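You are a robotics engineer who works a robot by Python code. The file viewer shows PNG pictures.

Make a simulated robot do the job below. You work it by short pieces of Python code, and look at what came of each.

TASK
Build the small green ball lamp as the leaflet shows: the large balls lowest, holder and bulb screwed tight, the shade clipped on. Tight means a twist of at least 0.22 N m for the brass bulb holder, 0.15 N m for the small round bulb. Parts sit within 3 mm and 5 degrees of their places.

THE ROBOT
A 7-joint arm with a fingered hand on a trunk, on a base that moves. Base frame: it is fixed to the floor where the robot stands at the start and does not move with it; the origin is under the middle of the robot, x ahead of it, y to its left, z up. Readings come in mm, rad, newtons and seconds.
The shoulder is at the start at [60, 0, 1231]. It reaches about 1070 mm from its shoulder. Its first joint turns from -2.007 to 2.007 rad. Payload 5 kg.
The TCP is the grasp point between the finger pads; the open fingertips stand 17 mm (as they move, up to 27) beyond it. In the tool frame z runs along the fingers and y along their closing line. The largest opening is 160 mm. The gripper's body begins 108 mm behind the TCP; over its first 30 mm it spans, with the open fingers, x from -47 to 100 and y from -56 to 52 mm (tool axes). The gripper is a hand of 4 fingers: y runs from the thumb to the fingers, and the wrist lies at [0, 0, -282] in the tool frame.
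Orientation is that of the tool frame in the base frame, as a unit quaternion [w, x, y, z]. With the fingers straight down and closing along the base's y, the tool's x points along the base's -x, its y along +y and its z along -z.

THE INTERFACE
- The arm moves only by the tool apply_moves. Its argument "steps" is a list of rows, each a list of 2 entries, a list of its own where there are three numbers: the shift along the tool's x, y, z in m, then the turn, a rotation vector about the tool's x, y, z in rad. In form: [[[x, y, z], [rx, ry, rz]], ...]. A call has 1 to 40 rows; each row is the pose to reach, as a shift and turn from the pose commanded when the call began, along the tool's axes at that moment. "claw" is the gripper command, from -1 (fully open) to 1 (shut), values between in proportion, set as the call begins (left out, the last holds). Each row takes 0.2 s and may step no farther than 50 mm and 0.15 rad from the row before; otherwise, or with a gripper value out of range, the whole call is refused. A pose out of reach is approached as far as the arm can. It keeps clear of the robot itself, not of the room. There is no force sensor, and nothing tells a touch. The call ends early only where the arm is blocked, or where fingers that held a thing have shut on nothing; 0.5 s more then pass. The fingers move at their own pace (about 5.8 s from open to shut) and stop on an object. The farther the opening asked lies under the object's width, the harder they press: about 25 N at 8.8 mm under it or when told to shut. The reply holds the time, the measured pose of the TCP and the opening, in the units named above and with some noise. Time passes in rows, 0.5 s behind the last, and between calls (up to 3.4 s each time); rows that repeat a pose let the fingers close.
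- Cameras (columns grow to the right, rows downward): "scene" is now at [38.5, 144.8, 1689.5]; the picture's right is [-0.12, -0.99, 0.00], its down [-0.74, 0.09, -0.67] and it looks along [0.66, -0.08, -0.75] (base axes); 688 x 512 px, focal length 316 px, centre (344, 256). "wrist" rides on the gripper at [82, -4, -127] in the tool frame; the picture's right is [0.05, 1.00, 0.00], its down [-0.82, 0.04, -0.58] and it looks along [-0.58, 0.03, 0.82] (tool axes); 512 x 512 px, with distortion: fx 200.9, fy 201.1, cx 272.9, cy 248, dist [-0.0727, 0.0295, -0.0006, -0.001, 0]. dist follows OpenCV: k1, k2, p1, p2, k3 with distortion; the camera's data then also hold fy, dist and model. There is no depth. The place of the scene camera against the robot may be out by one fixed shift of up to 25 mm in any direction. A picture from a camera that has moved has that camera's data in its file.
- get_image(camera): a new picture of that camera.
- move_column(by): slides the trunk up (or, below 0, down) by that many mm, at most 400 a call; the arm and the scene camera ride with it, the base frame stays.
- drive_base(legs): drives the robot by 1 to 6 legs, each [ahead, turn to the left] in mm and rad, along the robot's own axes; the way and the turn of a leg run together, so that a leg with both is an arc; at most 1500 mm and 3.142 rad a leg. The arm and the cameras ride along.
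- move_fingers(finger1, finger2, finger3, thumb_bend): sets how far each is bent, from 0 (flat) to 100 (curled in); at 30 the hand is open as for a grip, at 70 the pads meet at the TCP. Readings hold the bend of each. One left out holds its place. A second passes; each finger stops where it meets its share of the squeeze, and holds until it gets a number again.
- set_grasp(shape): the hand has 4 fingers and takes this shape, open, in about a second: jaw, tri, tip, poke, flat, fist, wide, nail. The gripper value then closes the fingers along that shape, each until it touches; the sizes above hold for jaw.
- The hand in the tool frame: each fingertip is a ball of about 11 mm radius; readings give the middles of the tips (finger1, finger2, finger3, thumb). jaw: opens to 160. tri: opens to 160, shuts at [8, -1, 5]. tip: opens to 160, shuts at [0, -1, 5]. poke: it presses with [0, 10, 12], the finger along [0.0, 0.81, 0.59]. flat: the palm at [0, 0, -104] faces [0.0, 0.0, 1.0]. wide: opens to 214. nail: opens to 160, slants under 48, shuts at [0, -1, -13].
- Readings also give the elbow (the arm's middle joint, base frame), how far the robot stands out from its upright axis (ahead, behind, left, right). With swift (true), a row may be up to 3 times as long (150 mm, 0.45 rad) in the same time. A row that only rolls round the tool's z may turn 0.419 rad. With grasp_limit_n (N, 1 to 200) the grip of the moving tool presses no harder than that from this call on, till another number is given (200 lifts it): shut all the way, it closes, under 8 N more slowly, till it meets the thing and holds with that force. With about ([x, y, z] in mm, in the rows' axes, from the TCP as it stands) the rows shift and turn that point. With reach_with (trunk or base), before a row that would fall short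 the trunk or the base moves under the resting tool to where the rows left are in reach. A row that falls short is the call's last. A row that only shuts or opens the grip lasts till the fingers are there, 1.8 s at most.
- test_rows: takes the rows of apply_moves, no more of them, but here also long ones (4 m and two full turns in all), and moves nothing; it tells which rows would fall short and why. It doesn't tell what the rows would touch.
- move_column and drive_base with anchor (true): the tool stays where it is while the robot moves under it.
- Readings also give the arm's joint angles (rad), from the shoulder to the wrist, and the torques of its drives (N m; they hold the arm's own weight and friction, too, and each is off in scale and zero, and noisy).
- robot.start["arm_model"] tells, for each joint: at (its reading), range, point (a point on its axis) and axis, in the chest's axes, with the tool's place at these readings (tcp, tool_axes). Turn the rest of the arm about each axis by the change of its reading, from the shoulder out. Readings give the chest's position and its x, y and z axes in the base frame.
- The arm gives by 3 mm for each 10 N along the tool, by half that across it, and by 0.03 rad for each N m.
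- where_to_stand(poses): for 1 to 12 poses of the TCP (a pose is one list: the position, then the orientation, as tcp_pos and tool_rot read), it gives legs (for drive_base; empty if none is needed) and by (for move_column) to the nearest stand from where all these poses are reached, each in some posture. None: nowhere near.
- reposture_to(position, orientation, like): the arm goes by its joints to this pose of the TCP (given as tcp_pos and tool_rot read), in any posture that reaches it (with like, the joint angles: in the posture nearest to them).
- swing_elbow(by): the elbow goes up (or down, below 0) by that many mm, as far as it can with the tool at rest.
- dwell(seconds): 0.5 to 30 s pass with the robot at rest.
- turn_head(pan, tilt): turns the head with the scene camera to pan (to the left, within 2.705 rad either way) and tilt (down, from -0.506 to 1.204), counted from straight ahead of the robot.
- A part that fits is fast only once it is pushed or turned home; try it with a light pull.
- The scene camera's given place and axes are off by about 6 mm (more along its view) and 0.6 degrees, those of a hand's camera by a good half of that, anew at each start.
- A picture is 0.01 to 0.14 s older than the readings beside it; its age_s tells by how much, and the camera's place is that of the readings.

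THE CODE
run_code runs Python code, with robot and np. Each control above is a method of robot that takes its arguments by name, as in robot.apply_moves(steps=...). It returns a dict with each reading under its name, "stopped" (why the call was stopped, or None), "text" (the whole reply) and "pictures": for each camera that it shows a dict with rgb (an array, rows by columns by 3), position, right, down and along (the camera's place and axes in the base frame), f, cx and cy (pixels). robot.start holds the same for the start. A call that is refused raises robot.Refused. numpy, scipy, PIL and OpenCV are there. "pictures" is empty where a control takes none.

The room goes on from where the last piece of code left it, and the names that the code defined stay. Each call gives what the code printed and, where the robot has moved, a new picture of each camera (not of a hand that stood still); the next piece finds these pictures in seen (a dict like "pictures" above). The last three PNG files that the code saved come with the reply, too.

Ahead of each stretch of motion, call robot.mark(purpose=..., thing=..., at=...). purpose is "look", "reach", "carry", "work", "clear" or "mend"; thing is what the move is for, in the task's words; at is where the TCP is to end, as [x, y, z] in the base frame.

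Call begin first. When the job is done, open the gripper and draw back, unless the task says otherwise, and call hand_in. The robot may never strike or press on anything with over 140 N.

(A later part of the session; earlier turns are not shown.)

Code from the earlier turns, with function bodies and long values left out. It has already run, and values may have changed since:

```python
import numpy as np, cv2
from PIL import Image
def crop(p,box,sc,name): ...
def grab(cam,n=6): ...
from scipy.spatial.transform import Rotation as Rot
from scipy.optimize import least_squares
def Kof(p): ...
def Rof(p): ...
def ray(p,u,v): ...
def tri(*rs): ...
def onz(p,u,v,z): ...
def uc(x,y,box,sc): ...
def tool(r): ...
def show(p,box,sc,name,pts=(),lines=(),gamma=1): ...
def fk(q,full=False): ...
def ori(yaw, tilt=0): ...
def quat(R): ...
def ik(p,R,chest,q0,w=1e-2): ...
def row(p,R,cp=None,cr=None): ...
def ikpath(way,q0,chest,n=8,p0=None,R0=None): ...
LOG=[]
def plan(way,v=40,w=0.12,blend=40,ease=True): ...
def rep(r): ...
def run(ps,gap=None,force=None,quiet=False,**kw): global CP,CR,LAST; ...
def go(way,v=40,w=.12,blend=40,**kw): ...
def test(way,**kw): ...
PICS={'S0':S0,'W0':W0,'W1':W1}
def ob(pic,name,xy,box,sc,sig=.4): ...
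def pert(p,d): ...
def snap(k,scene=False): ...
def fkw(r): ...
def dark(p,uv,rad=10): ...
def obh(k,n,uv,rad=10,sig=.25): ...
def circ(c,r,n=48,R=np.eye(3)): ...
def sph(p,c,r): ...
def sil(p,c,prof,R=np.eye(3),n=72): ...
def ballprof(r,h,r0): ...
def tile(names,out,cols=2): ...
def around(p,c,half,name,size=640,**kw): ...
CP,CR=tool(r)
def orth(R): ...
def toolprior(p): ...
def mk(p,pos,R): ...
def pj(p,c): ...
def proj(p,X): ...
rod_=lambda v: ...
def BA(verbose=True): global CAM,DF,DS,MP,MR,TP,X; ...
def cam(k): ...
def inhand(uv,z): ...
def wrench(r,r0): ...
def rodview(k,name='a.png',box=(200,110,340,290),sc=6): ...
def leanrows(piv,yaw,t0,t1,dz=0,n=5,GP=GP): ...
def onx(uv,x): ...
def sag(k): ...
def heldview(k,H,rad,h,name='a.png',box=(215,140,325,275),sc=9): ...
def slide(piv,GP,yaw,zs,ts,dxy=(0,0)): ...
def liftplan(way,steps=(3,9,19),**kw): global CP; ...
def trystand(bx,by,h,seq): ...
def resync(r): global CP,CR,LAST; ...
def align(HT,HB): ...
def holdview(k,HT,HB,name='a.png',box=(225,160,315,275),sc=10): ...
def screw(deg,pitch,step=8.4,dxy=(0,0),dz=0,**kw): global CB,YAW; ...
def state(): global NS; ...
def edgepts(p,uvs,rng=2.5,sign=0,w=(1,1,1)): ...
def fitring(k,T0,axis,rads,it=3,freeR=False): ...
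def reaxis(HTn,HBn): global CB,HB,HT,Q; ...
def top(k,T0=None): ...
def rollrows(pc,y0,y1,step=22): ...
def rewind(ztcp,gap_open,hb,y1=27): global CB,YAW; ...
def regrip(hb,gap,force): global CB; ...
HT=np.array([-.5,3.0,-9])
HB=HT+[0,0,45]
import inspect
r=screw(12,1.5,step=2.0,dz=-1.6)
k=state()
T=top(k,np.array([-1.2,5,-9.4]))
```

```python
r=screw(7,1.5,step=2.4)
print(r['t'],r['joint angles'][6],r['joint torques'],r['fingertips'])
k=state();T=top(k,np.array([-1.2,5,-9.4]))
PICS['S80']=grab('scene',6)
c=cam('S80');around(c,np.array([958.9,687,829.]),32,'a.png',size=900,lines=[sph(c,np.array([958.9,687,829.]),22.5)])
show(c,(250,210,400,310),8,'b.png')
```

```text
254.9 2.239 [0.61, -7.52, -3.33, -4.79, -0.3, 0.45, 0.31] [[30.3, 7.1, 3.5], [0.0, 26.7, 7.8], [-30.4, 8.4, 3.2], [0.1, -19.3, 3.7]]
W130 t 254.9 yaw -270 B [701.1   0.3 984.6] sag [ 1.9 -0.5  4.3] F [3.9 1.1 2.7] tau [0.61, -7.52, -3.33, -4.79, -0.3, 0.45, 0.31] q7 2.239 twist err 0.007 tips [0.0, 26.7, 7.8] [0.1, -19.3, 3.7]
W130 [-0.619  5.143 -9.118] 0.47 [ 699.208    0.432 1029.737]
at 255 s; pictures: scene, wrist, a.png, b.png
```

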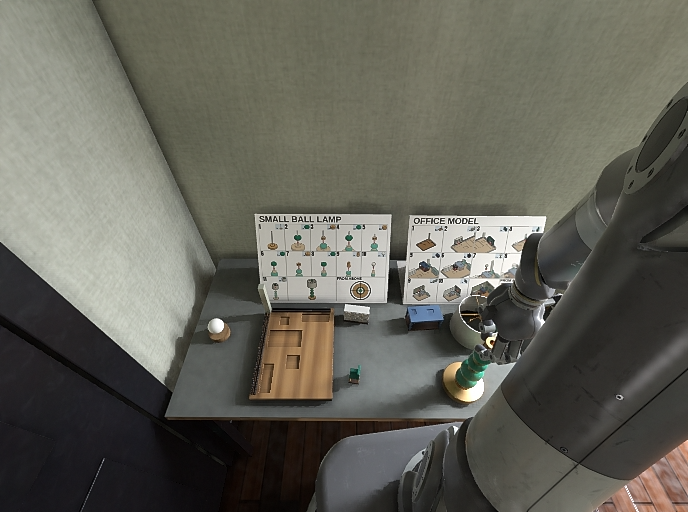

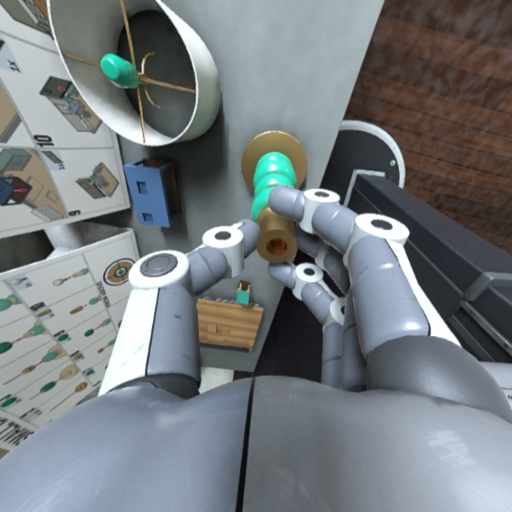

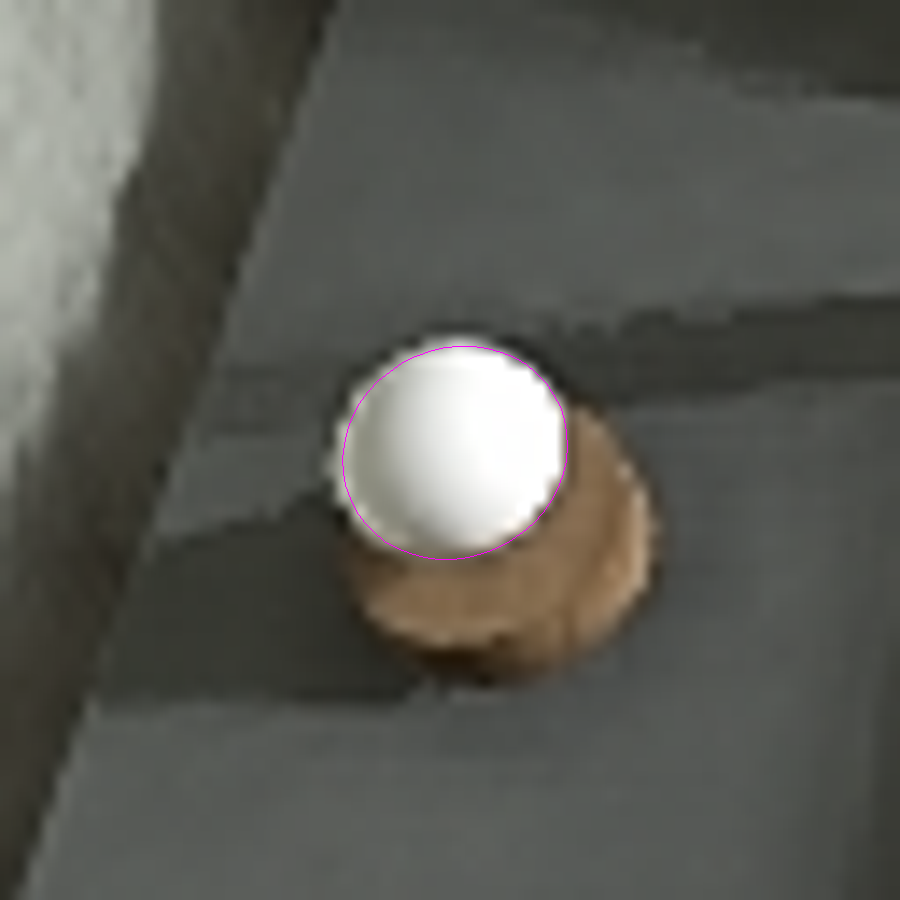

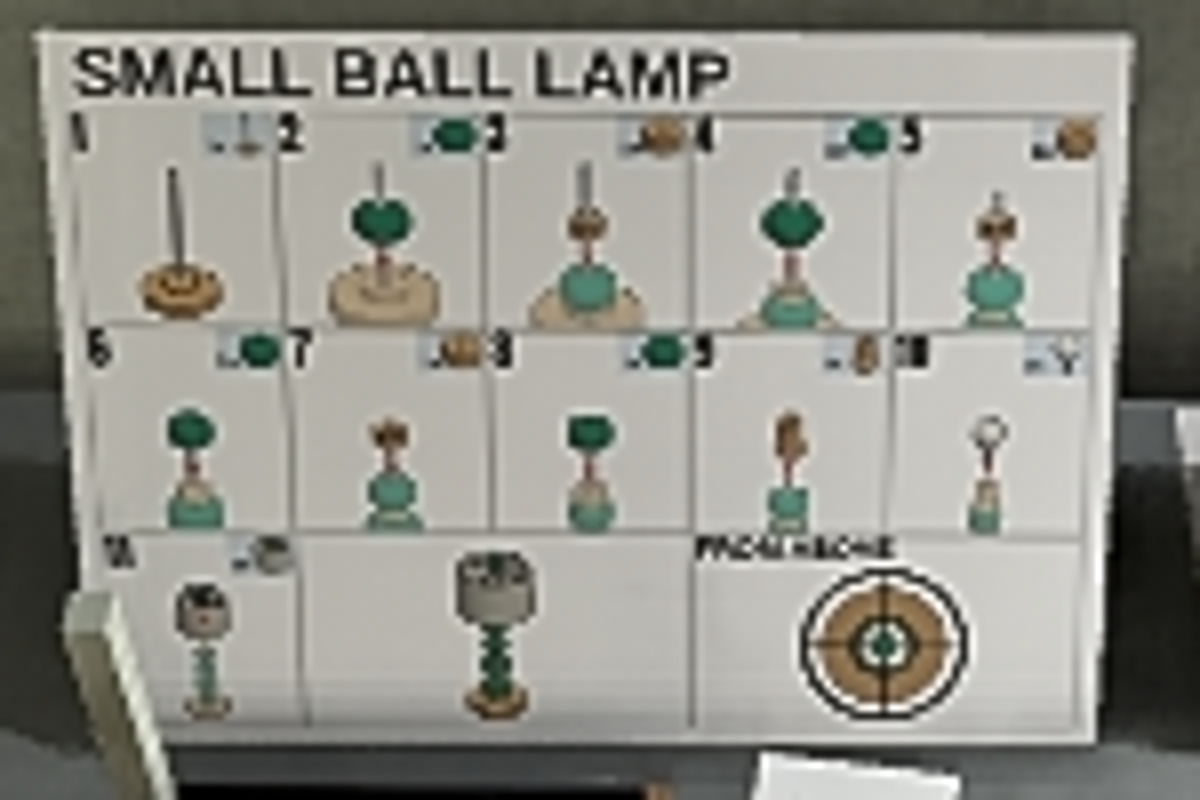

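```python
r=screw(10,1.5,step=2.5,dz=-1.6,force=28,gap=0)
print(r['t'],r['joint angles'][6],r['joint torques'],r['fingertips'])
k=state();T=top(k,np.array([-1.2,5,-9.4]))
ims=[]
for kk in ['W127','W128','W129','W130',k]:
    a=np.asarray(PICS[kk]['rgb'],float)[225:270,255:300];a=np.clip(a*2.0,0,255).astype(np.uint8)
    ims.append(np.array(Image.fromarray(a).resize((360,360),Image.BICUBIC)))
Image.fromarray(np.hstack(ims)).save('a.png')
```

```text
255.9 2.403 [0.55, -6.62, -3.0, -4.64, -0.21, 0.49, 0.41] [[30.4, 5.0, 1.3], [0.0, 26.7, 7.8], [-29.4, 6.4, 2.3], [0.1, -19.3, 3.7]]
W131 t 255.9 yaw -280 B [701.7  -0.1 984.3] sag [ 2.6 -0.7  5.6] F [3.4 0.7 4.3] tau [0.55, -6.62, -3.0, -4.64, -0.21, 0.49, 0.41] q7 2.403 twist err 0.016 tips [0.0, 26.7, 7.8] [0.1, -19.3, 3.7]
W131 [-0.909  5.494 -9.002] 0.57 [ 699.578    0.892 1029.287]
at 256 s; pictures: scene, wrist, a.png
```

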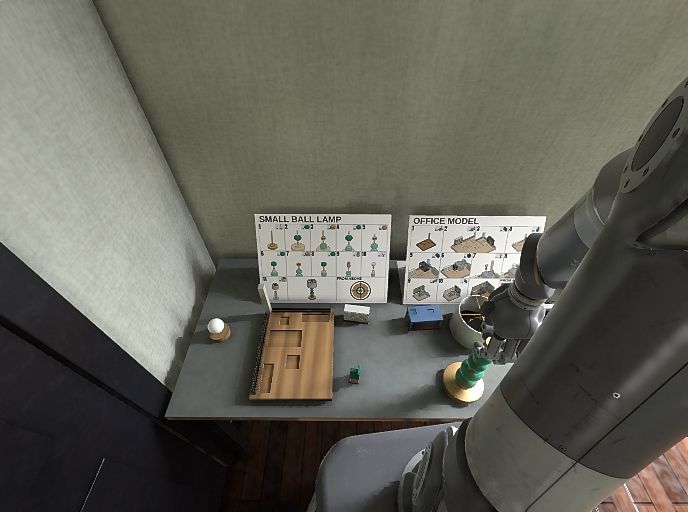

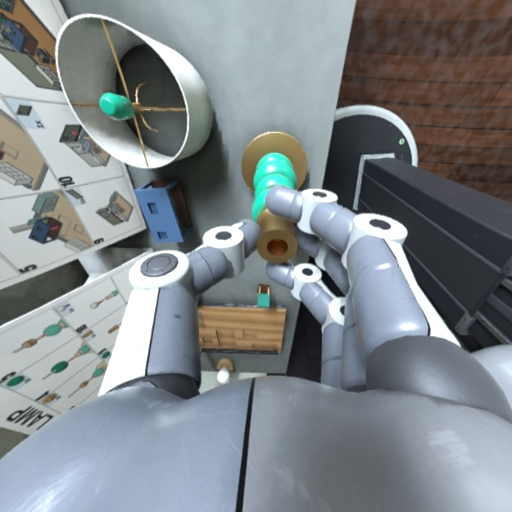

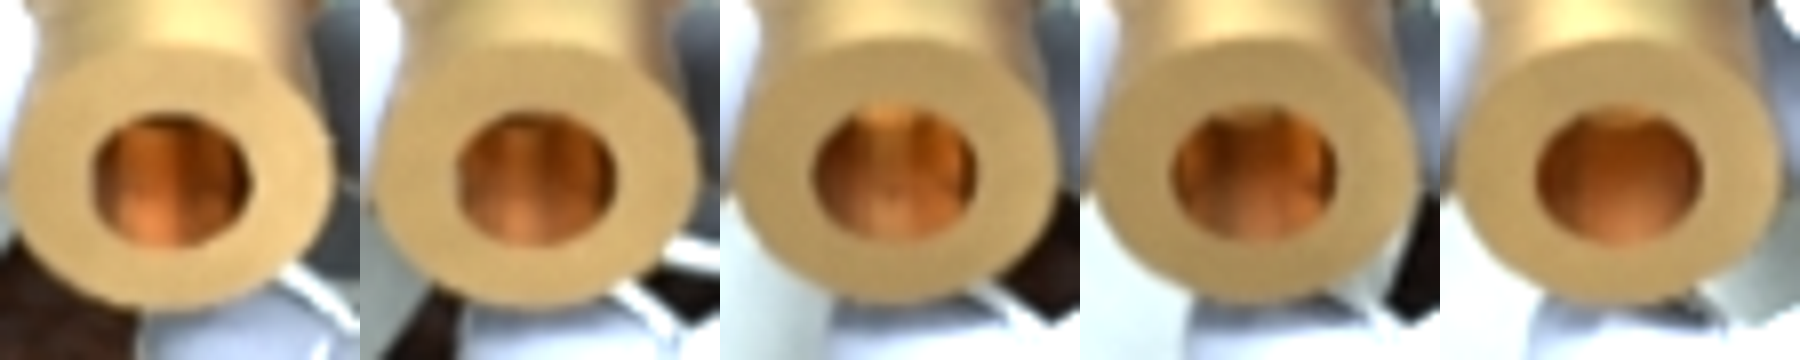

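```python
BULB=np.array([959.3,687.6,829.])
RB=ori(-135)
way=[(CP+[0,0,70],CR),(np.r_[BULB[:2]+[-8,-22],1030],ori(-150)),(np.r_[BULB[:2],897],RB)]
rows=[(CP,CR)]+plan(way,v=42,w=.135,blend=45)
print(len(rows));print(robot.test_rows(steps=[row(*a) for a in rows])['text'].split('\n')[0])
for p,R in rows[:7]: print(p.round(1))
robot.mark(purpose='clear',thing='brass bulb holder',at=[701,0,1065])
run([(CP,CR)],gap=80,force=10)
```

```text
25
every row is in reach
[ 702.2   -0.2 1014.7]
[ 702.2   -0.2 1030.8]
[ 703.4    2.9 1067.5]
[ 711.7   25.2 1082.1]
[ 725.6   62.3 1079.5]
[ 739.7   99.9 1076.5]
[ 753.7  137.5 1073.4]
t 257.6 stop None tcp [ 702.8   -0.5 1017.8] err [ 0.565 -0.323  3.129] rot err [ 0.001 -0.002 -0.002] gap 79.4 bend [50.0, 50.0, 50.0, 50.0]
  tips [[30.1, 50.0, 6.3], [-0.2, 49.6, 7.3], [-30.1, 50.3, 5.9], [-0.1, -52.9, 3.5]] 
  q [0.571, 0.164, -0.112, 2.402, -0.138, 0.67, 2.402] tau [-0.53, -8.94, -0.51, -6.95, -0.13, 0.12, 0.02] chest [378.6, 229.5, 1231.6] elbow [518.6, 166.4, 1608.0]
at 258 s; pictures: scene, wrist
```

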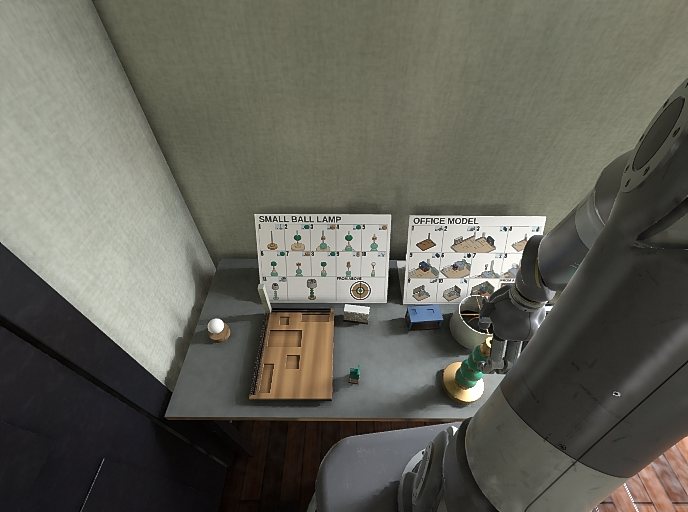

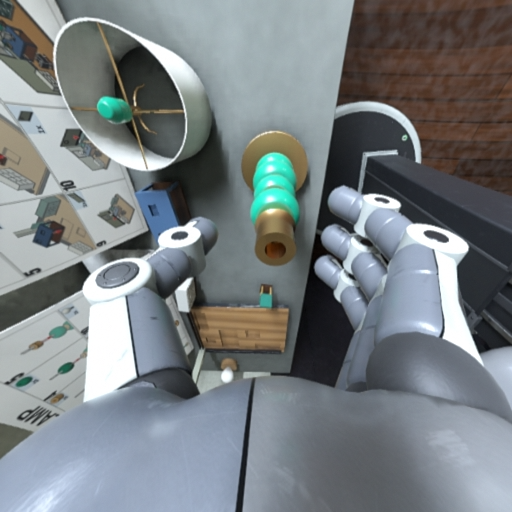

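```python
k=state();T=top(k,np.array([-1.2,5,-11.4]));KH=k
robot.mark(purpose='reach',thing='small round bulb',at=[959,688,832])
run(rows[1:])
snap(81,scene=True)
c=cam('W81');around(c,BULB,50,'a.png',size=900,lines=[sph(c,BULB,22.5)],pts=[BULB]);sag('W81')
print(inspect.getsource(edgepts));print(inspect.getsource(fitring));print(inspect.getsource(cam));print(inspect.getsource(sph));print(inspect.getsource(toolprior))
```

```text
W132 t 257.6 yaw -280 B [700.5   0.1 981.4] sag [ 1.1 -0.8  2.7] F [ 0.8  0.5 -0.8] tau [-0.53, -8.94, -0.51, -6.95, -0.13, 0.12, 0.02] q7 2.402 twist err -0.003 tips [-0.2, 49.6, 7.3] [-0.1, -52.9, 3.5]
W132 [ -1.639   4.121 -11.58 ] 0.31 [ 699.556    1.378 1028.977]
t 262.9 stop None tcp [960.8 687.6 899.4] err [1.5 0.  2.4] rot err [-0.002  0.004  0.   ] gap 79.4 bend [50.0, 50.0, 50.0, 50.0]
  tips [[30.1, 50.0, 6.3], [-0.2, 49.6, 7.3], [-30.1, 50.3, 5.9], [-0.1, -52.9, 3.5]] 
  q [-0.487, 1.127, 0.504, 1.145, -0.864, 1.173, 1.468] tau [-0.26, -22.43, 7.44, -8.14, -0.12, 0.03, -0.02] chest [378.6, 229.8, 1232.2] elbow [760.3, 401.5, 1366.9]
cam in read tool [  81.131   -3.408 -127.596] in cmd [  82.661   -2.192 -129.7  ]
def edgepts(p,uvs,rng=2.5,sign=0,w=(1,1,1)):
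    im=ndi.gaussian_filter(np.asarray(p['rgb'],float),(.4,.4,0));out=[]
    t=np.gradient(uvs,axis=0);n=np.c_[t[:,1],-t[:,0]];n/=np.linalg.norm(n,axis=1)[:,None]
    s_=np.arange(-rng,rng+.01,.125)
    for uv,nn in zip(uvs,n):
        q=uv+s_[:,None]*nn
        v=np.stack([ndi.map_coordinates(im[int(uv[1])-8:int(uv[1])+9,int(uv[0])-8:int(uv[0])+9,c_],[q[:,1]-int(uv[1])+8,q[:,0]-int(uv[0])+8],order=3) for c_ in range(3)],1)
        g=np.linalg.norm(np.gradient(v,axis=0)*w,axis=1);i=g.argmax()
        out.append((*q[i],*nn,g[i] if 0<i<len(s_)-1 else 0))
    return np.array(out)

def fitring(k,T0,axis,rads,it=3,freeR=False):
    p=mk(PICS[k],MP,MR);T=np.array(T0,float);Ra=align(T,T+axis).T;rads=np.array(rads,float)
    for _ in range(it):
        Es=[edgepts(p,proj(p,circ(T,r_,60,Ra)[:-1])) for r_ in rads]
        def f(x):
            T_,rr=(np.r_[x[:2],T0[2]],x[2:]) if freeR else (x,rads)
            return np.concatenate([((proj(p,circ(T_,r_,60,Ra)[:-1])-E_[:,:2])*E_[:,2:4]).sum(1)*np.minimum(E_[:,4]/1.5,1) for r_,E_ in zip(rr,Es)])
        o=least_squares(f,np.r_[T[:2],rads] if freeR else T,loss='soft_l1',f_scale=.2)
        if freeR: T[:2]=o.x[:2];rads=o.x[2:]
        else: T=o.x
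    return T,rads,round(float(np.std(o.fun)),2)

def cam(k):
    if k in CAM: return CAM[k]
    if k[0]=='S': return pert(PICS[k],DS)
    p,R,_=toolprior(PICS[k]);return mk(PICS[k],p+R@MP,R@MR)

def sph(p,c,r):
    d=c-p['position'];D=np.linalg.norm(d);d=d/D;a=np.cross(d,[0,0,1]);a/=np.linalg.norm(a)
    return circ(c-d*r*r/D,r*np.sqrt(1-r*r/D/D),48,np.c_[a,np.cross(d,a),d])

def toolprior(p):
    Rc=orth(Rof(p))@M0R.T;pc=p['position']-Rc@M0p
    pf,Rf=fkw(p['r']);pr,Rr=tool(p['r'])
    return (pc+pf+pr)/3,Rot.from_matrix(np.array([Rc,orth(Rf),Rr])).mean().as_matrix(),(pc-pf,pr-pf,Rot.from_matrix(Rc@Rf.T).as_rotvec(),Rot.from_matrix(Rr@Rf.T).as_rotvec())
at 263 s; pictures: scene, wrist, a.png
```

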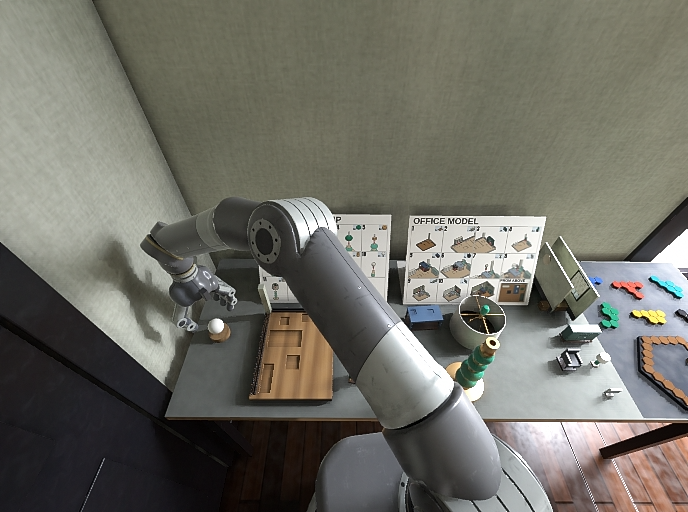

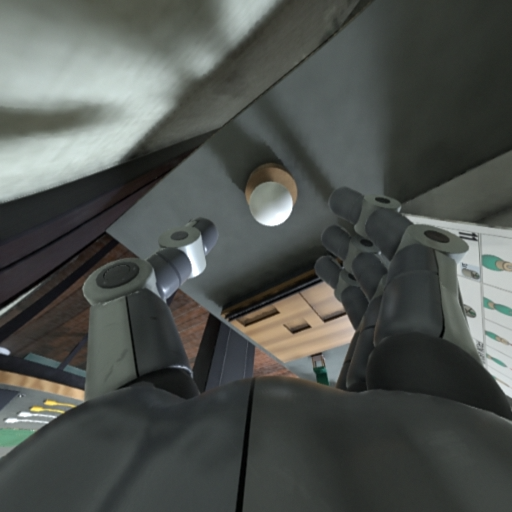

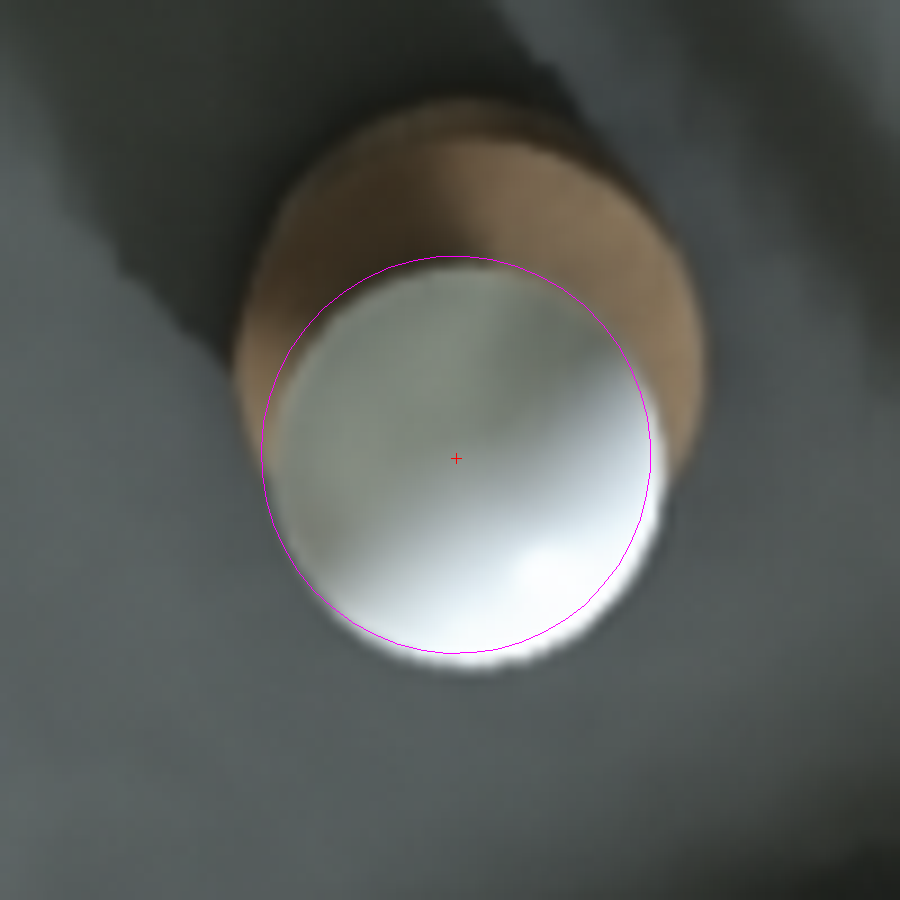

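```python
def fitsph(cs,C0,r0,freeR=False,it=3,masks=None,rng=2.5):
    C=np.array(C0,float);r=r0
    for _ in range(it):
        Es=[edgepts(c,proj(c,sph(c,C,r)[:-1]),rng) for c in cs]
        if masks is not None:
            for E_,m in zip(Es,masks): E_[:,4]*=m(E_[:,:2])
        def f(x):
            rr=x[3] if freeR else r
            return np.concatenate([((proj(c,sph(c,x[:3],rr)[:-1])-E_[:,:2])*E_[:,2:4]).sum(1)*np.minimum(E_[:,4]/1.5,1) for c,E_ in zip(cs,Es)])
        o=least_squares(f,np.r_[C,r] if freeR else C,loss='soft_l1',f_scale=.2);C=o.x[:3]
        if freeR:r=o.x[3]
    return C,r,np.std(o.fun).round(2)
c=cam('W81')
print(fitsph([c],BULB,22.5));print(fitsph([c,cam('S81'),cam('S80')],BULB,22.5,True))
Cb=fitsph([c],BULB,22.5)[0]
print(toolprior(PICS['W81'])[0]-CP)
around(c,BULB,50,'a.png',size=900,lines=[sph(c,Cb,22.5),circ(np.r_[Cb[:2],798],31),circ(np.r_[Cb[:2],781],31)],pts=[Cb],gamma=.7)
c2=cam(KH);around(c2,Cb,20,'b.png',size=800,lines=[sph(c2,Cb,22.5),circ(np.r_[Cb[:2],798],31),circ(np.r_[Cb[:2],781],31)])
```

```text
(array([959.992, 686.293, 831.251]), 22.5, np.float64(0.22))
(array([959.72 , 686.44 , 830.956]), np.float64(22.51502698336011), np.float64(0.51))
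[ 1.573 -0.584  2.827]
at 263 s; pictures: a.png, b.png
```

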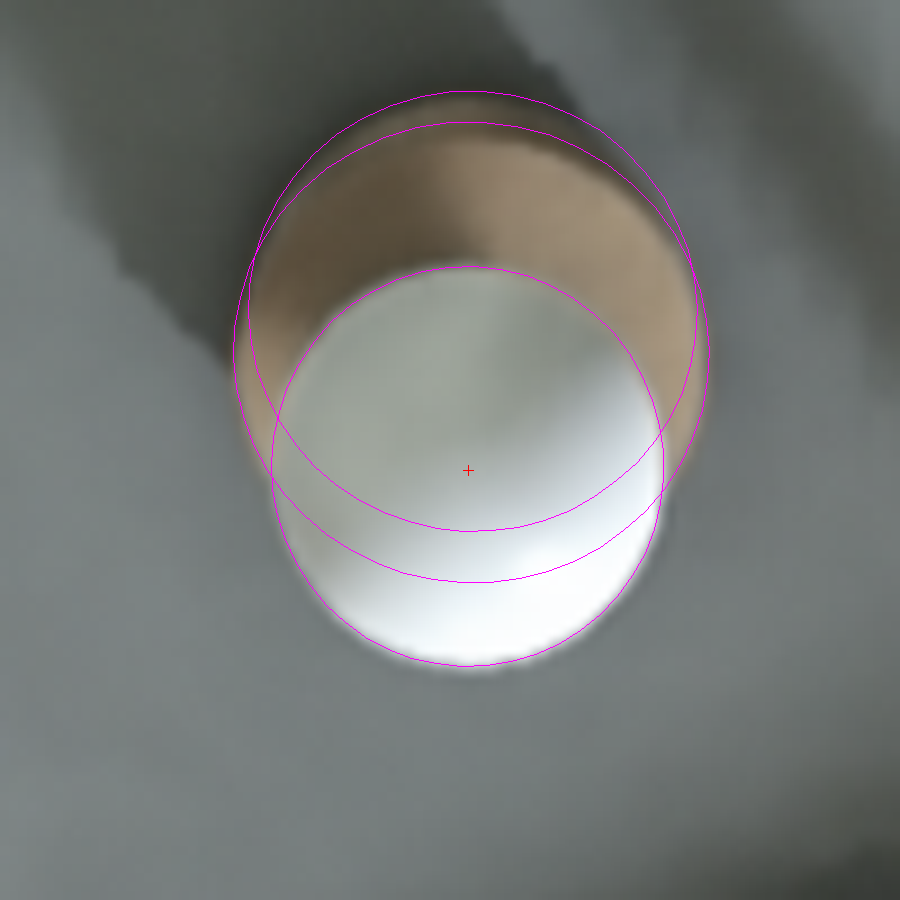

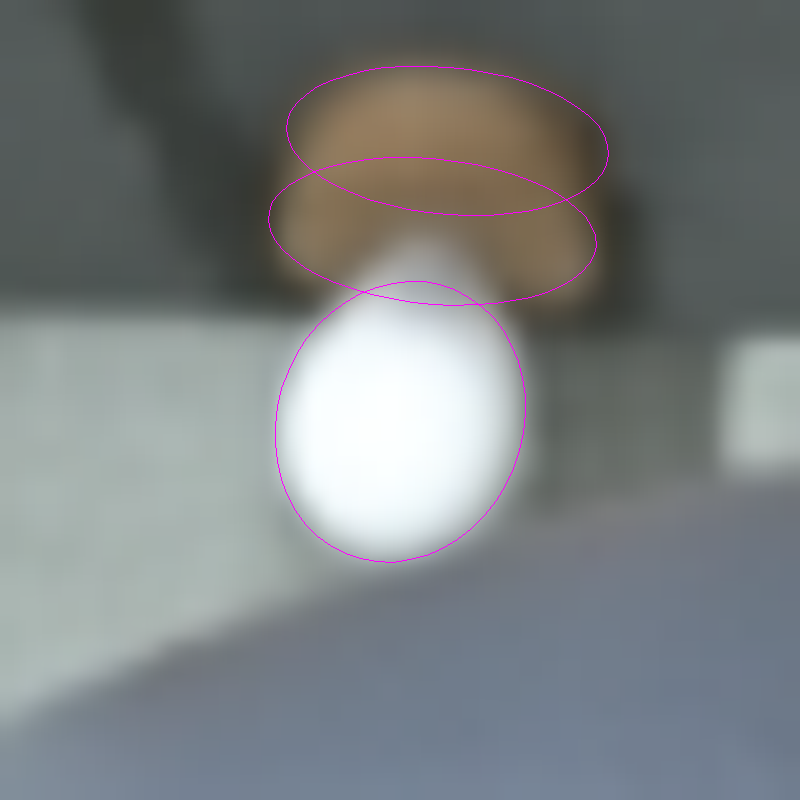

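```python
prev=None
for i,(cp,cr,r) in enumerate(LOG):
    ft=np.array(r['fingertips'])
    if prev is None or np.abs(ft-prev).max()>1.5:
        if r['t']<200: print(i,r['t'],r['shape'],cp.round(0),r['fingertips'],r['bend'])
    prev=ft
```

```text
0 3.4 tip [ 615. -170.  945.] [[30.0, 119.5, -10.4], [-0.3, 55.2, 6.1], [-30.1, 118.7, -9.9], [-0.1, -57.5, 3.6]] [5.0, 48.0, 5.0, 48.0]
1 4.7 tip [ 654. -152.  847.] [[30.1, 125.4, -15.2], [0.2, 49.0, 6.3], [-30.6, 124.7, -15.3], [0.0, -52.2, 4.1]] [2.0, 51.0, 1.0, 51.0]
3 8.0 tip [ 665. -145.  803.] [[29.1, 112.9, -5.6], [0.2, 35.7, 6.1], [-29.9, 113.2, -5.9], [-0.4, -38.5, 4.2]] [12.0, 57.0, 11.0, 57.0]
4 9.2 tip [ 694.  -76. 1034.] [[30.7, 101.6, 2.0], [0.0, 14.6, 2.0], [-29.4, 105.6, -1.0], [-0.9, -22.6, 1.9]] [22.0, 69.0, 18.0, 63.0]
5 14.7 jaw [ 657. -129.  838.] [[30.8, 48.2, 6.3], [0.1, 48.6, 6.0], [-30.3, 49.0, 6.5], [0.1, -50.6, 3.9]] [51.0, 51.0, 51.0, 51.0]
7 18.7 jaw [ 657. -127.  800.] [[31.0, 21.3, 6.2], [-1.2, 36.9, 5.8], [-30.4, 21.2, 6.1], [0.4, -37.7, 3.9]] [65.0, 57.0, 65.0, 57.0]
8 19.9 jaw [ 657. -127.  826.] [[31.0, 21.3, 6.2], [-1.2, 36.9, 5.8], [-29.8, 19.6, 6.2], [0.4, -37.7, 3.9]] [65.0, 57.0, 65.0, 57.0]
13 28.7 fingers [697.  -1. 910.] [[30.8, 31.3, 8.8], [0.2, 38.2, 6.8], [-29.9, 29.6, 8.6], [0.6, -38.2, 4.0]] [59.0, 56.0, 60.0, 57.0]
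15 31.8 fingers [696.  -1. 835.] [[30.4, 32.3, 9.3], [0.2, 38.2, 6.8], [-30.4, 36.9, 10.9], [0.6, -38.2, 4.0]] [59.0, 56.0, 56.0, 57.0]
16 33.3 jaw [696.  -1. 835.] [[30.1, 52.4, 6.8], [-0.2, 46.8, 6.0], [-29.6, 46.5, 6.1], [0.2, -46.9, 3.6]] [50.0, 52.0, 52.0, 52.0]
17 37.2 jaw [ 740. -272.  835.] [[29.7, 33.9, 5.7], [0.2, 33.9, 6.9], [-30.2, 34.8, 6.7], [0.4, -35.7, 4.4]] [58.0, 58.0, 58.0, 58.0]
18 38.5 jaw [ 739. -272.  799.] [[29.7, 32.0, 5.9], [0.9, 31.9, 5.2], [-29.1, 32.3, 6.1], [-0.3, -34.8, 4.0]] [59.0, 59.0, 59.0, 58.0]
19 40.5 fingers [ 739. -272.  802.] [[29.7, 32.0, 5.9], [0.4, 29.7, 8.5], [-29.1, 32.3, 6.1], [-0.1, -26.0, 6.9]] [59.0, 60.0, 59.0, 67.0]
20 43.3 jaw [ 736. -267.  802.] [[30.2, 37.0, 6.0], [-0.6, 36.1, 6.4], [-30.0, 36.8, 6.0], [-0.6, -39.3, 3.5]] [57.0, 57.0, 57.0, 57.0]
22 47.0 jaw [ 735. -264.  798.] [[29.4, 9.1, 4.8], [-0.4, 27.7, 5.2], [-30.7, 9.1, 5.2], [0.4, -27.5, 3.9]] [71.0, 62.0, 71.0, 62.0]
23 48.5 jaw [ 735. -264.  816.] [[30.7, 8.3, 5.0], [-0.4, 27.7, 5.2], [-30.0, 7.3, 4.6], [0.3, -25.7, 4.3]] [71.0, 62.0, 71.0, 63.0]
27 57.8 jaw [697.  -3. 878.] [[29.2, 47.2, 6.1], [0.7, 47.2, 6.3], [-30.1, 45.0, 5.9], [0.8, -48.6, 3.5]] [52.0, 51.0, 53.0, 52.0]
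30 64.6 jaw [ 633. -239.  800.] [[29.9, 18.9, 5.9], [0.2, 35.1, 6.3], [-29.5, 19.7, 6.0], [0.0, -39.8, 3.9]] [66.0, 58.0, 66.0, 56.0]
35 74.0 jaw [697.   1. 901.] [[29.8, 46.4, 5.8], [-0.7, 47.6, 5.7], [-30.2, 45.9, 5.5], [0.4, -50.1, 3.8]] [52.0, 52.0, 52.0, 52.0]
36 75.6 jaw [ 680.   30. 1045.] [[29.9, 34.8, 5.8], [-0.4, 34.1, 5.5], [-30.6, 35.1, 5.8], [-0.4, -37.8, 4.0]] [58.0, 58.0, 58.0, 58.0]
40 87.5 jaw [934. 598. 797.] [[30.4, 23.0, 6.7], [-0.5, 25.9, 5.9], [-29.9, 24.1, 5.8], [-0.5, -27.5, 2.5]] [64.0, 62.0, 64.0, 62.0]
46 99.8 jaw [698.  -1. 914.] [[29.9, 40.3, 7.6], [-0.1, 42.2, 6.6], [-29.7, 41.2, 6.7], [0.1, -42.8, 3.5]] [55.0, 54.0, 55.0, 55.0]
47 103.7 jaw [706. 237. 835.] [[29.8, 41.5, 6.9], [-0.1, 42.2, 6.6], [-30.2, 43.4, 7.0], [0.1, -44.3, 4.4]] [54.0, 54.0, 54.0, 54.0]
48 104.9 jaw [708. 235. 795.] [[29.8, 41.5, 6.9], [-0.1, 42.2, 6.6], [-30.8, 41.5, 6.3], [0.1, -44.3, 4.4]] [54.0, 54.0, 54.0, 54.0]
49 108.2 jaw [708. 235. 795.] [[30.5, 9.7, 6.0], [0.4, 31.5, 6.4], [-29.8, 9.9, 5.9], [-0.7, -33.5, 4.4]] [71.0, 59.0, 70.0, 59.0]
50 109.4 jaw [708. 235. 813.] [[30.4, 7.9, 6.1], [0.4, 31.5, 6.4], [-29.8, 9.9, 5.9], [-0.7, -33.5, 4.4]] [71.0, 60.0, 70.0, 59.0]
55 117.8 jaw [699.  -0. 929.] [[30.7, 40.3, 5.6], [0.1, 41.1, 6.6], [-30.3, 39.7, 6.0], [-0.3, -44.5, 3.0]] [55.0, 55.0, 55.0, 54.0]
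56 121.9 jaw [ 850.  520. 1025.] [[29.8, 33.7, 6.2], [-0.6, 32.7, 6.4], [-30.0, 33.2, 7.4], [-0.1, -35.9, 4.2]] [58.0, 59.0, 59.0, 58.0]
60 130.2 jaw [1050.  648.  796.] [[29.7, 25.2, 6.6], [0.2, 26.0, 6.2], [-29.8, 23.6, 5.1], [0.3, -27.7, 4.0]] [63.0, 62.0, 63.0, 62.0]
62 137.5 jaw [ 699.   -0. 1021.] [[30.5, 23.7, 6.0], [0.2, 26.1, 5.0], [-29.2, 23.5, 5.2], [0.3, -27.7, 4.0]] [64.0, 62.0, 64.0, 63.0]
65 140.9 jaw [700.   0. 955.] [[30.0, 26.3, 5.7], [0.3, 28.7, 6.5], [-30.1, 25.0, 4.6], [-0.3, -29.8, 3.9]] [63.0, 61.0, 63.0, 62.0]
66 141.6 jaw [700.   0. 955.] [[30.3, 42.0, 7.2], [0.3, 42.0, 7.0], [-30.4, 42.4, 6.4], [0.1, -44.7, 4.4]] [54.0, 54.0, 54.0, 54.0]
68 146.5 jaw [877. 155. 795.] [[30.3, 38.9, 5.4], [-0.1, 39.3, 6.0], [-29.7, 40.2, 6.6], [-0.1, -41.8, 4.3]] [56.0, 56.0, 55.0, 55.0]
69 149.4 jaw [877. 155. 795.] [[30.1, 10.0, 5.6], [0.3, 30.1, 6.2], [-30.3, 8.6, 6.0], [-0.3, -34.5, 3.1]] [70.0, 60.0, 71.0, 58.0]
75 159.1 jaw [699.   2. 972.] [[30.0, 39.7, 5.7], [-0.2, 39.5, 5.7], [-30.1, 40.9, 6.6], [0.0, -42.8, 3.6]] [55.0, 56.0, 55.0, 55.0]
76 163.0 jaw [ 688. -462.  905.] [[29.7, 34.0, 6.1], [-0.1, 35.1, 7.3], [-30.6, 34.2, 5.4], [-0.5, -36.5, 3.9]] [58.0, 58.0, 58.0, 58.0]
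77 164.7 jaw [ 689. -469.  813.] [[30.4, 31.7, 6.3], [0.1, 31.7, 7.2], [-29.5, 31.7, 6.1], [-0.4, -34.3, 4.0]] [59.0, 59.0, 60.0, 60.0]
78 165.7 jaw [ 689. -469.  813.] [[29.1, 21.6, 4.8], [0.1, 24.8, 6.1], [-30.2, 21.4, 4.9], [-0.1, -23.1, 3.0]] [65.0, 63.0, 65.0, 64.0]
79 166.9 jaw [ 689. -469.  831.] [[30.1, 20.7, 4.9], [0.6, 25.3, 7.3], [-29.4, 19.3, 4.1], [-0.3, -23.1, 4.6]] [66.0, 63.0, 66.0, 64.0]
80 172.4 jaw [ 699.   -2. 1043.] [[30.2, 17.9, 4.7], [0.6, 25.3, 7.3], [-29.5, 18.0, 5.0], [-0.3, -23.1, 4.6]] [67.0, 63.0, 67.0, 65.0]
85 179.3 jaw [ 697.    0. 1020.] [[30.2, 17.9, 4.7], [0.2, 23.0, 6.0], [-29.5, 18.0, 5.0], [-0.3, -23.1, 4.6]] [67.0, 63.0, 67.0, 65.0]
89 187.9 jaw [ 701.   -2. 1021.] [[30.2, 33.8, 5.3], [1.0, 34.7, 5.9], [-30.1, 33.2, 6.4], [-0.5, -35.7, 4.3]] [59.0, 58.0, 59.0, 58.0]
92 193.0 jaw [ 700.    0. 1023.] [[29.8, 23.4, 6.5], [0.5, 26.0, 6.4], [-29.7, 26.0, 5.8], [-0.1, -28.2, 3.8]] [63.0, 62.0, 63.0, 62.0]
93 196.5 jaw [ 699.    0. 1022.] [[30.0, -1.0, 4.3], [-0.3, 24.4, 5.7], [-29.5, 2.7, 4.3], [0.9, -22.4, 3.5]] [74.0, 63.0, 73.0, 65.0]
94 199.4 jaw [ 700.    3. 1022.] [[29.8, -2.8, 4.9], [-0.8, 24.8, 6.2], [-30.0, 2.5, 3.7], [0.9, -22.4, 3.5]] [74.0, 63.0, 73.0, 65.0]
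at 263 s; pictures: none, as the robot has not moved
```

```python
BULB=np.array([959.8,686.3,831.]);SB=np.array([1.5,-.4,2.6])
go([(BULB+[0,0,4]-SB,RB)],v=24,gap=60)
def globe(k,G0,name='a.png',mask=None,box=(225,170,320,275),sc=9):
    p=mk(PICS[k],MP,MR);G,r_,e=fitsph([p],G0,22.5,masks=None if mask is None else [mask]);P_,R,_=toolprior(PICS[k])
    print(k,'in tool',G,e,'world',P_+R@G,'sag',P_-PICS[k]['CP'])
    if name: show(p,box,sc,name,lines=[sph(p,G,22.5)],pts=[G,G+[0,0,47]],gamma=.8)
    return G
snap(82);G=globe('W82',np.array([0,0,4.]))
print(fitsph([cam('W81'),cam('W82')],BULB,22.5,True))
```

```text
t 264.2 stop None tcp [959.2 686.7 834.5] err [0.9 0.  2.1] rot err [ 0.001  0.003 -0.001] gap 58.3 bend [55.0, 55.0, 55.0, 55.0]
  tips [[30.4, 39.5, 6.3], [0.3, 40.0, 6.8], [-29.9, 40.6, 5.9], [0.5, -42.6, 3.4]] 
  q [-0.494, 1.237, 0.501, 1.114, -0.892, 1.087, 1.52] tau [-0.34, -23.12, 7.92, -7.83, -0.17, -0.01, 0.07] chest [379.1, 228.7, 1232.2] elbow [767.2, 410.6, 1325.5]
cam in read tool [  80.68    -3.624 -127.379] in cmd [  81.459   -2.546 -129.4  ]
W82 in tool [0.429 1.257 3.674] 0.25 world [960.139 685.431 831.059] sag [ 0.662 -0.684  2.338]
(array([960.779, 686.476, 832.943]), np.float64(22.195060416812975), np.float64(0.39))
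at 264 s; pictures: scene, wrist, a.png
```

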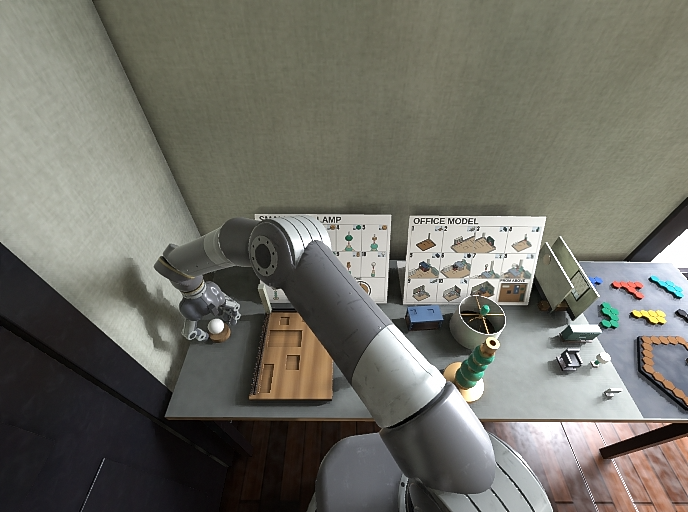

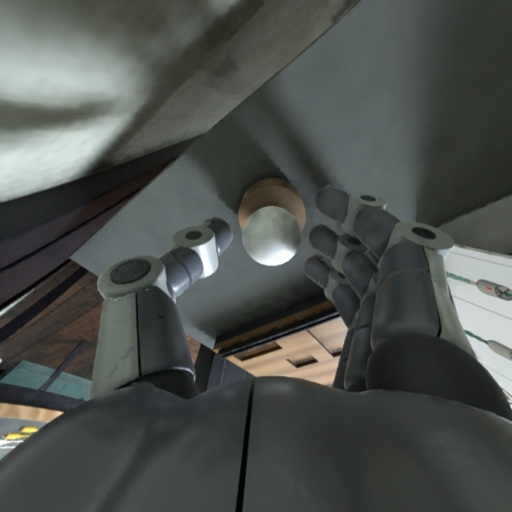

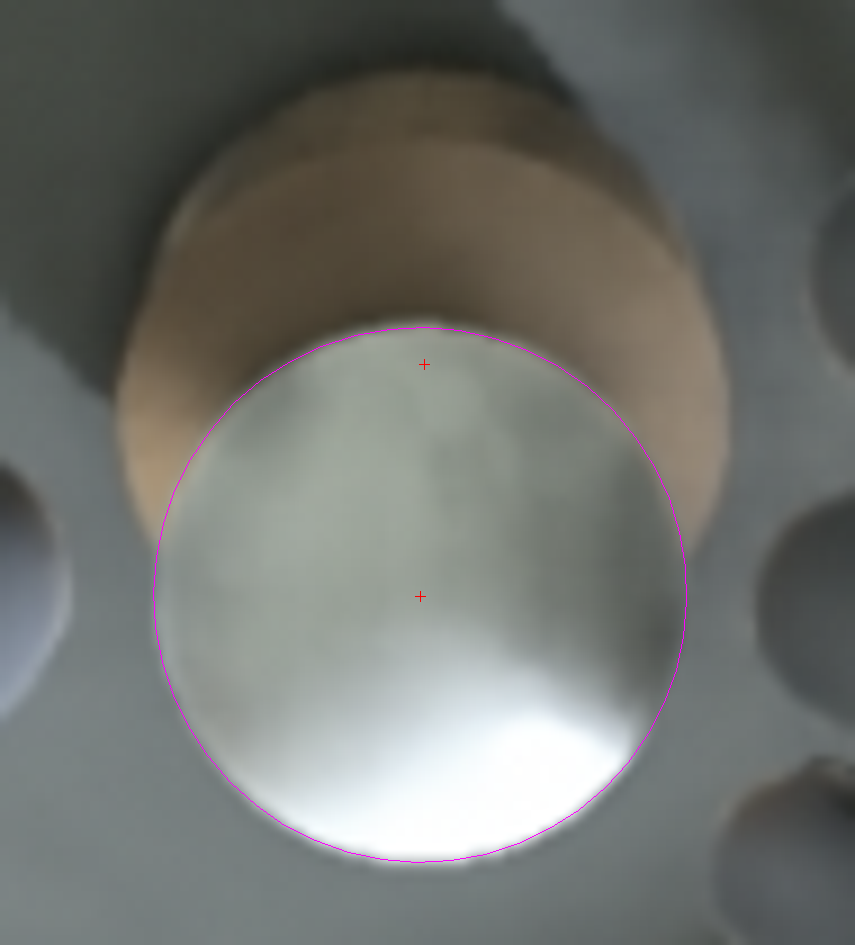

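```python
pc=CP+CR@np.array([.3,.6,0])
run([(pc,CR)]*2,gap=0,force=8)
snap(83)
G=globe('W83',G,mask=lambda uv:1.0*~((uv[:,0]>272)&(uv[:,1]<228)))
```

```text
t 267.2 stop None tcp [959.7 686.9 833.9] err [0.764 0.412 1.5  ] rot err [ 0.001  0.003 -0.001] gap 27.1 bend [71.0, 59.0, 70.0, 60.0]
  tips [[30.3, 9.4, 6.4], [-0.5, 33.2, 6.0], [-30.2, 9.6, 5.2], [0.4, -31.2, 3.6]] 
  q [-0.494, 1.239, 0.499, 1.11, -0.892, 1.089, 1.518] tau [-0.68, -22.83, 8.19, -8.07, -0.14, 0.09, -0.02] chest [379.1, 228.7, 1232.2] elbow [767.2, 410.6, 1325.5]
cam in read tool [  81.529   -3.059 -127.281] in cmd [  82.502   -2.368 -128.7  ]
W83 in tool [-0.053  1.86   2.751] 0.31 world [961.455 684.474 831.339] sag [ 1.253 -0.659  1.694]
at 267 s; pictures: scene, wrist, a.png
```

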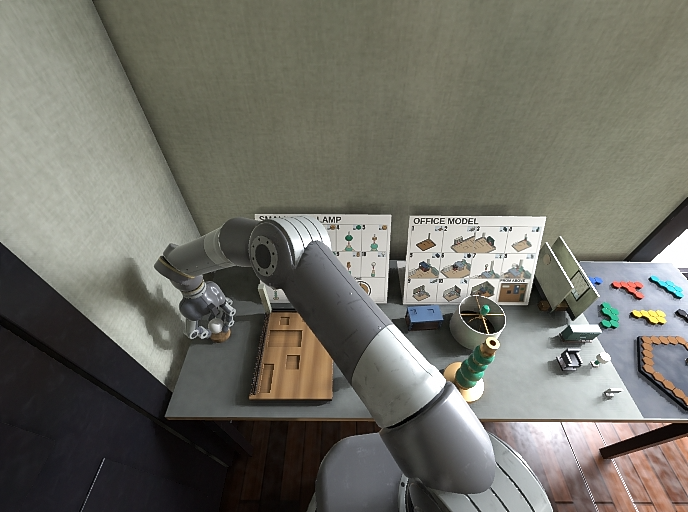

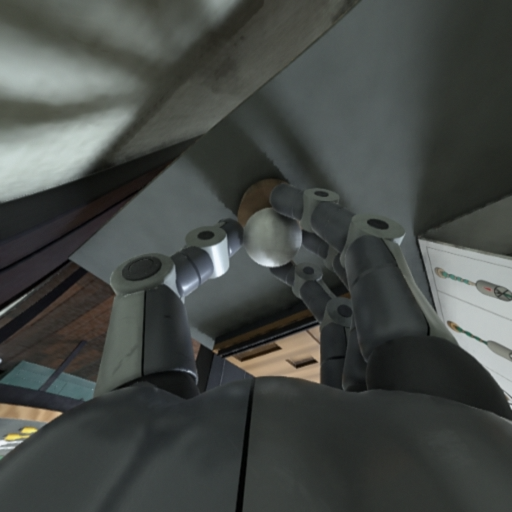

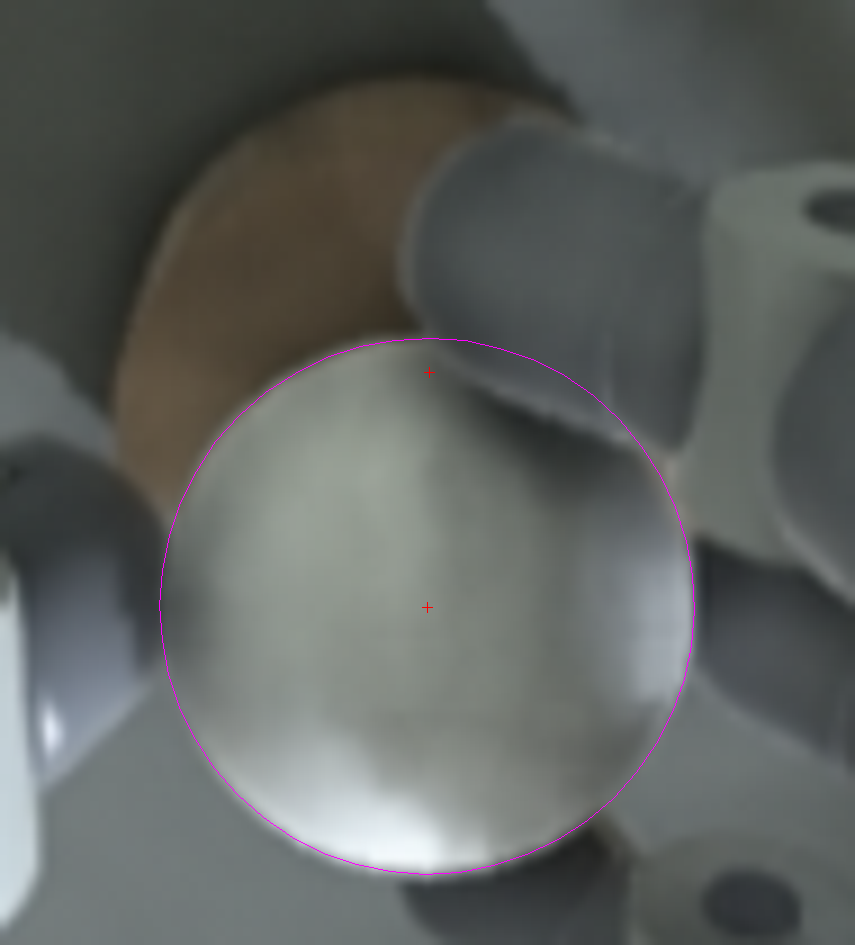

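```python
robot.mark(purpose='carry',thing='small round bulb',at=[700,0,1072])
run([(CP+[0,0,z],CR) for z in (2,6,12,20,30,42,52)])
snap(84,scene=True)
G=globe('W84',G,mask=lambda uv:1.0*~((uv[:,0]>272)&(uv[:,1]<228)))
P_,R,_=toolprior(PICS['W84']);c=cam('S84');around(c,P_+R@(G+[0,0,25]),28,'b.png',size=900,lines=[sph(c,P_+R@G,22.5),circ(np.r_[BULB[:2],800],30)],pts=[P_+R@(G+[0,0,47])],gamma=.7)
```

```text
t 269.1 stop None tcp [959.  686.8 884.5] err [0.064 0.312 0.1  ] rot err [ 0.001  0.003 -0.001] gap 27.0 bend [71.0, 59.0, 70.0, 60.0]
  tips [[30.3, 9.4, 6.4], [-0.5, 33.2, 6.0], [-30.2, 9.6, 5.2], [0.4, -31.2, 3.6]] 
  q [-0.487, 1.145, 0.506, 1.154, -0.871, 1.143, 1.492] tau [-0.85, -22.41, 7.84, -8.66, -0.18, 0.18, -0.06] chest [379.0, 228.6, 1232.1] elbow [758.7, 403.8, 1361.7]
cam in read tool [  81.74    -4.261 -127.078] in cmd [  82.149   -3.994 -127.1  ]
W84 in tool [-0.479  1.881  3.054] 0.37 world [959.659 684.887 881.86 ] sag [-0.255  0.068  0.518]
at 269 s; pictures: scene, wrist, a.png, b.png
```

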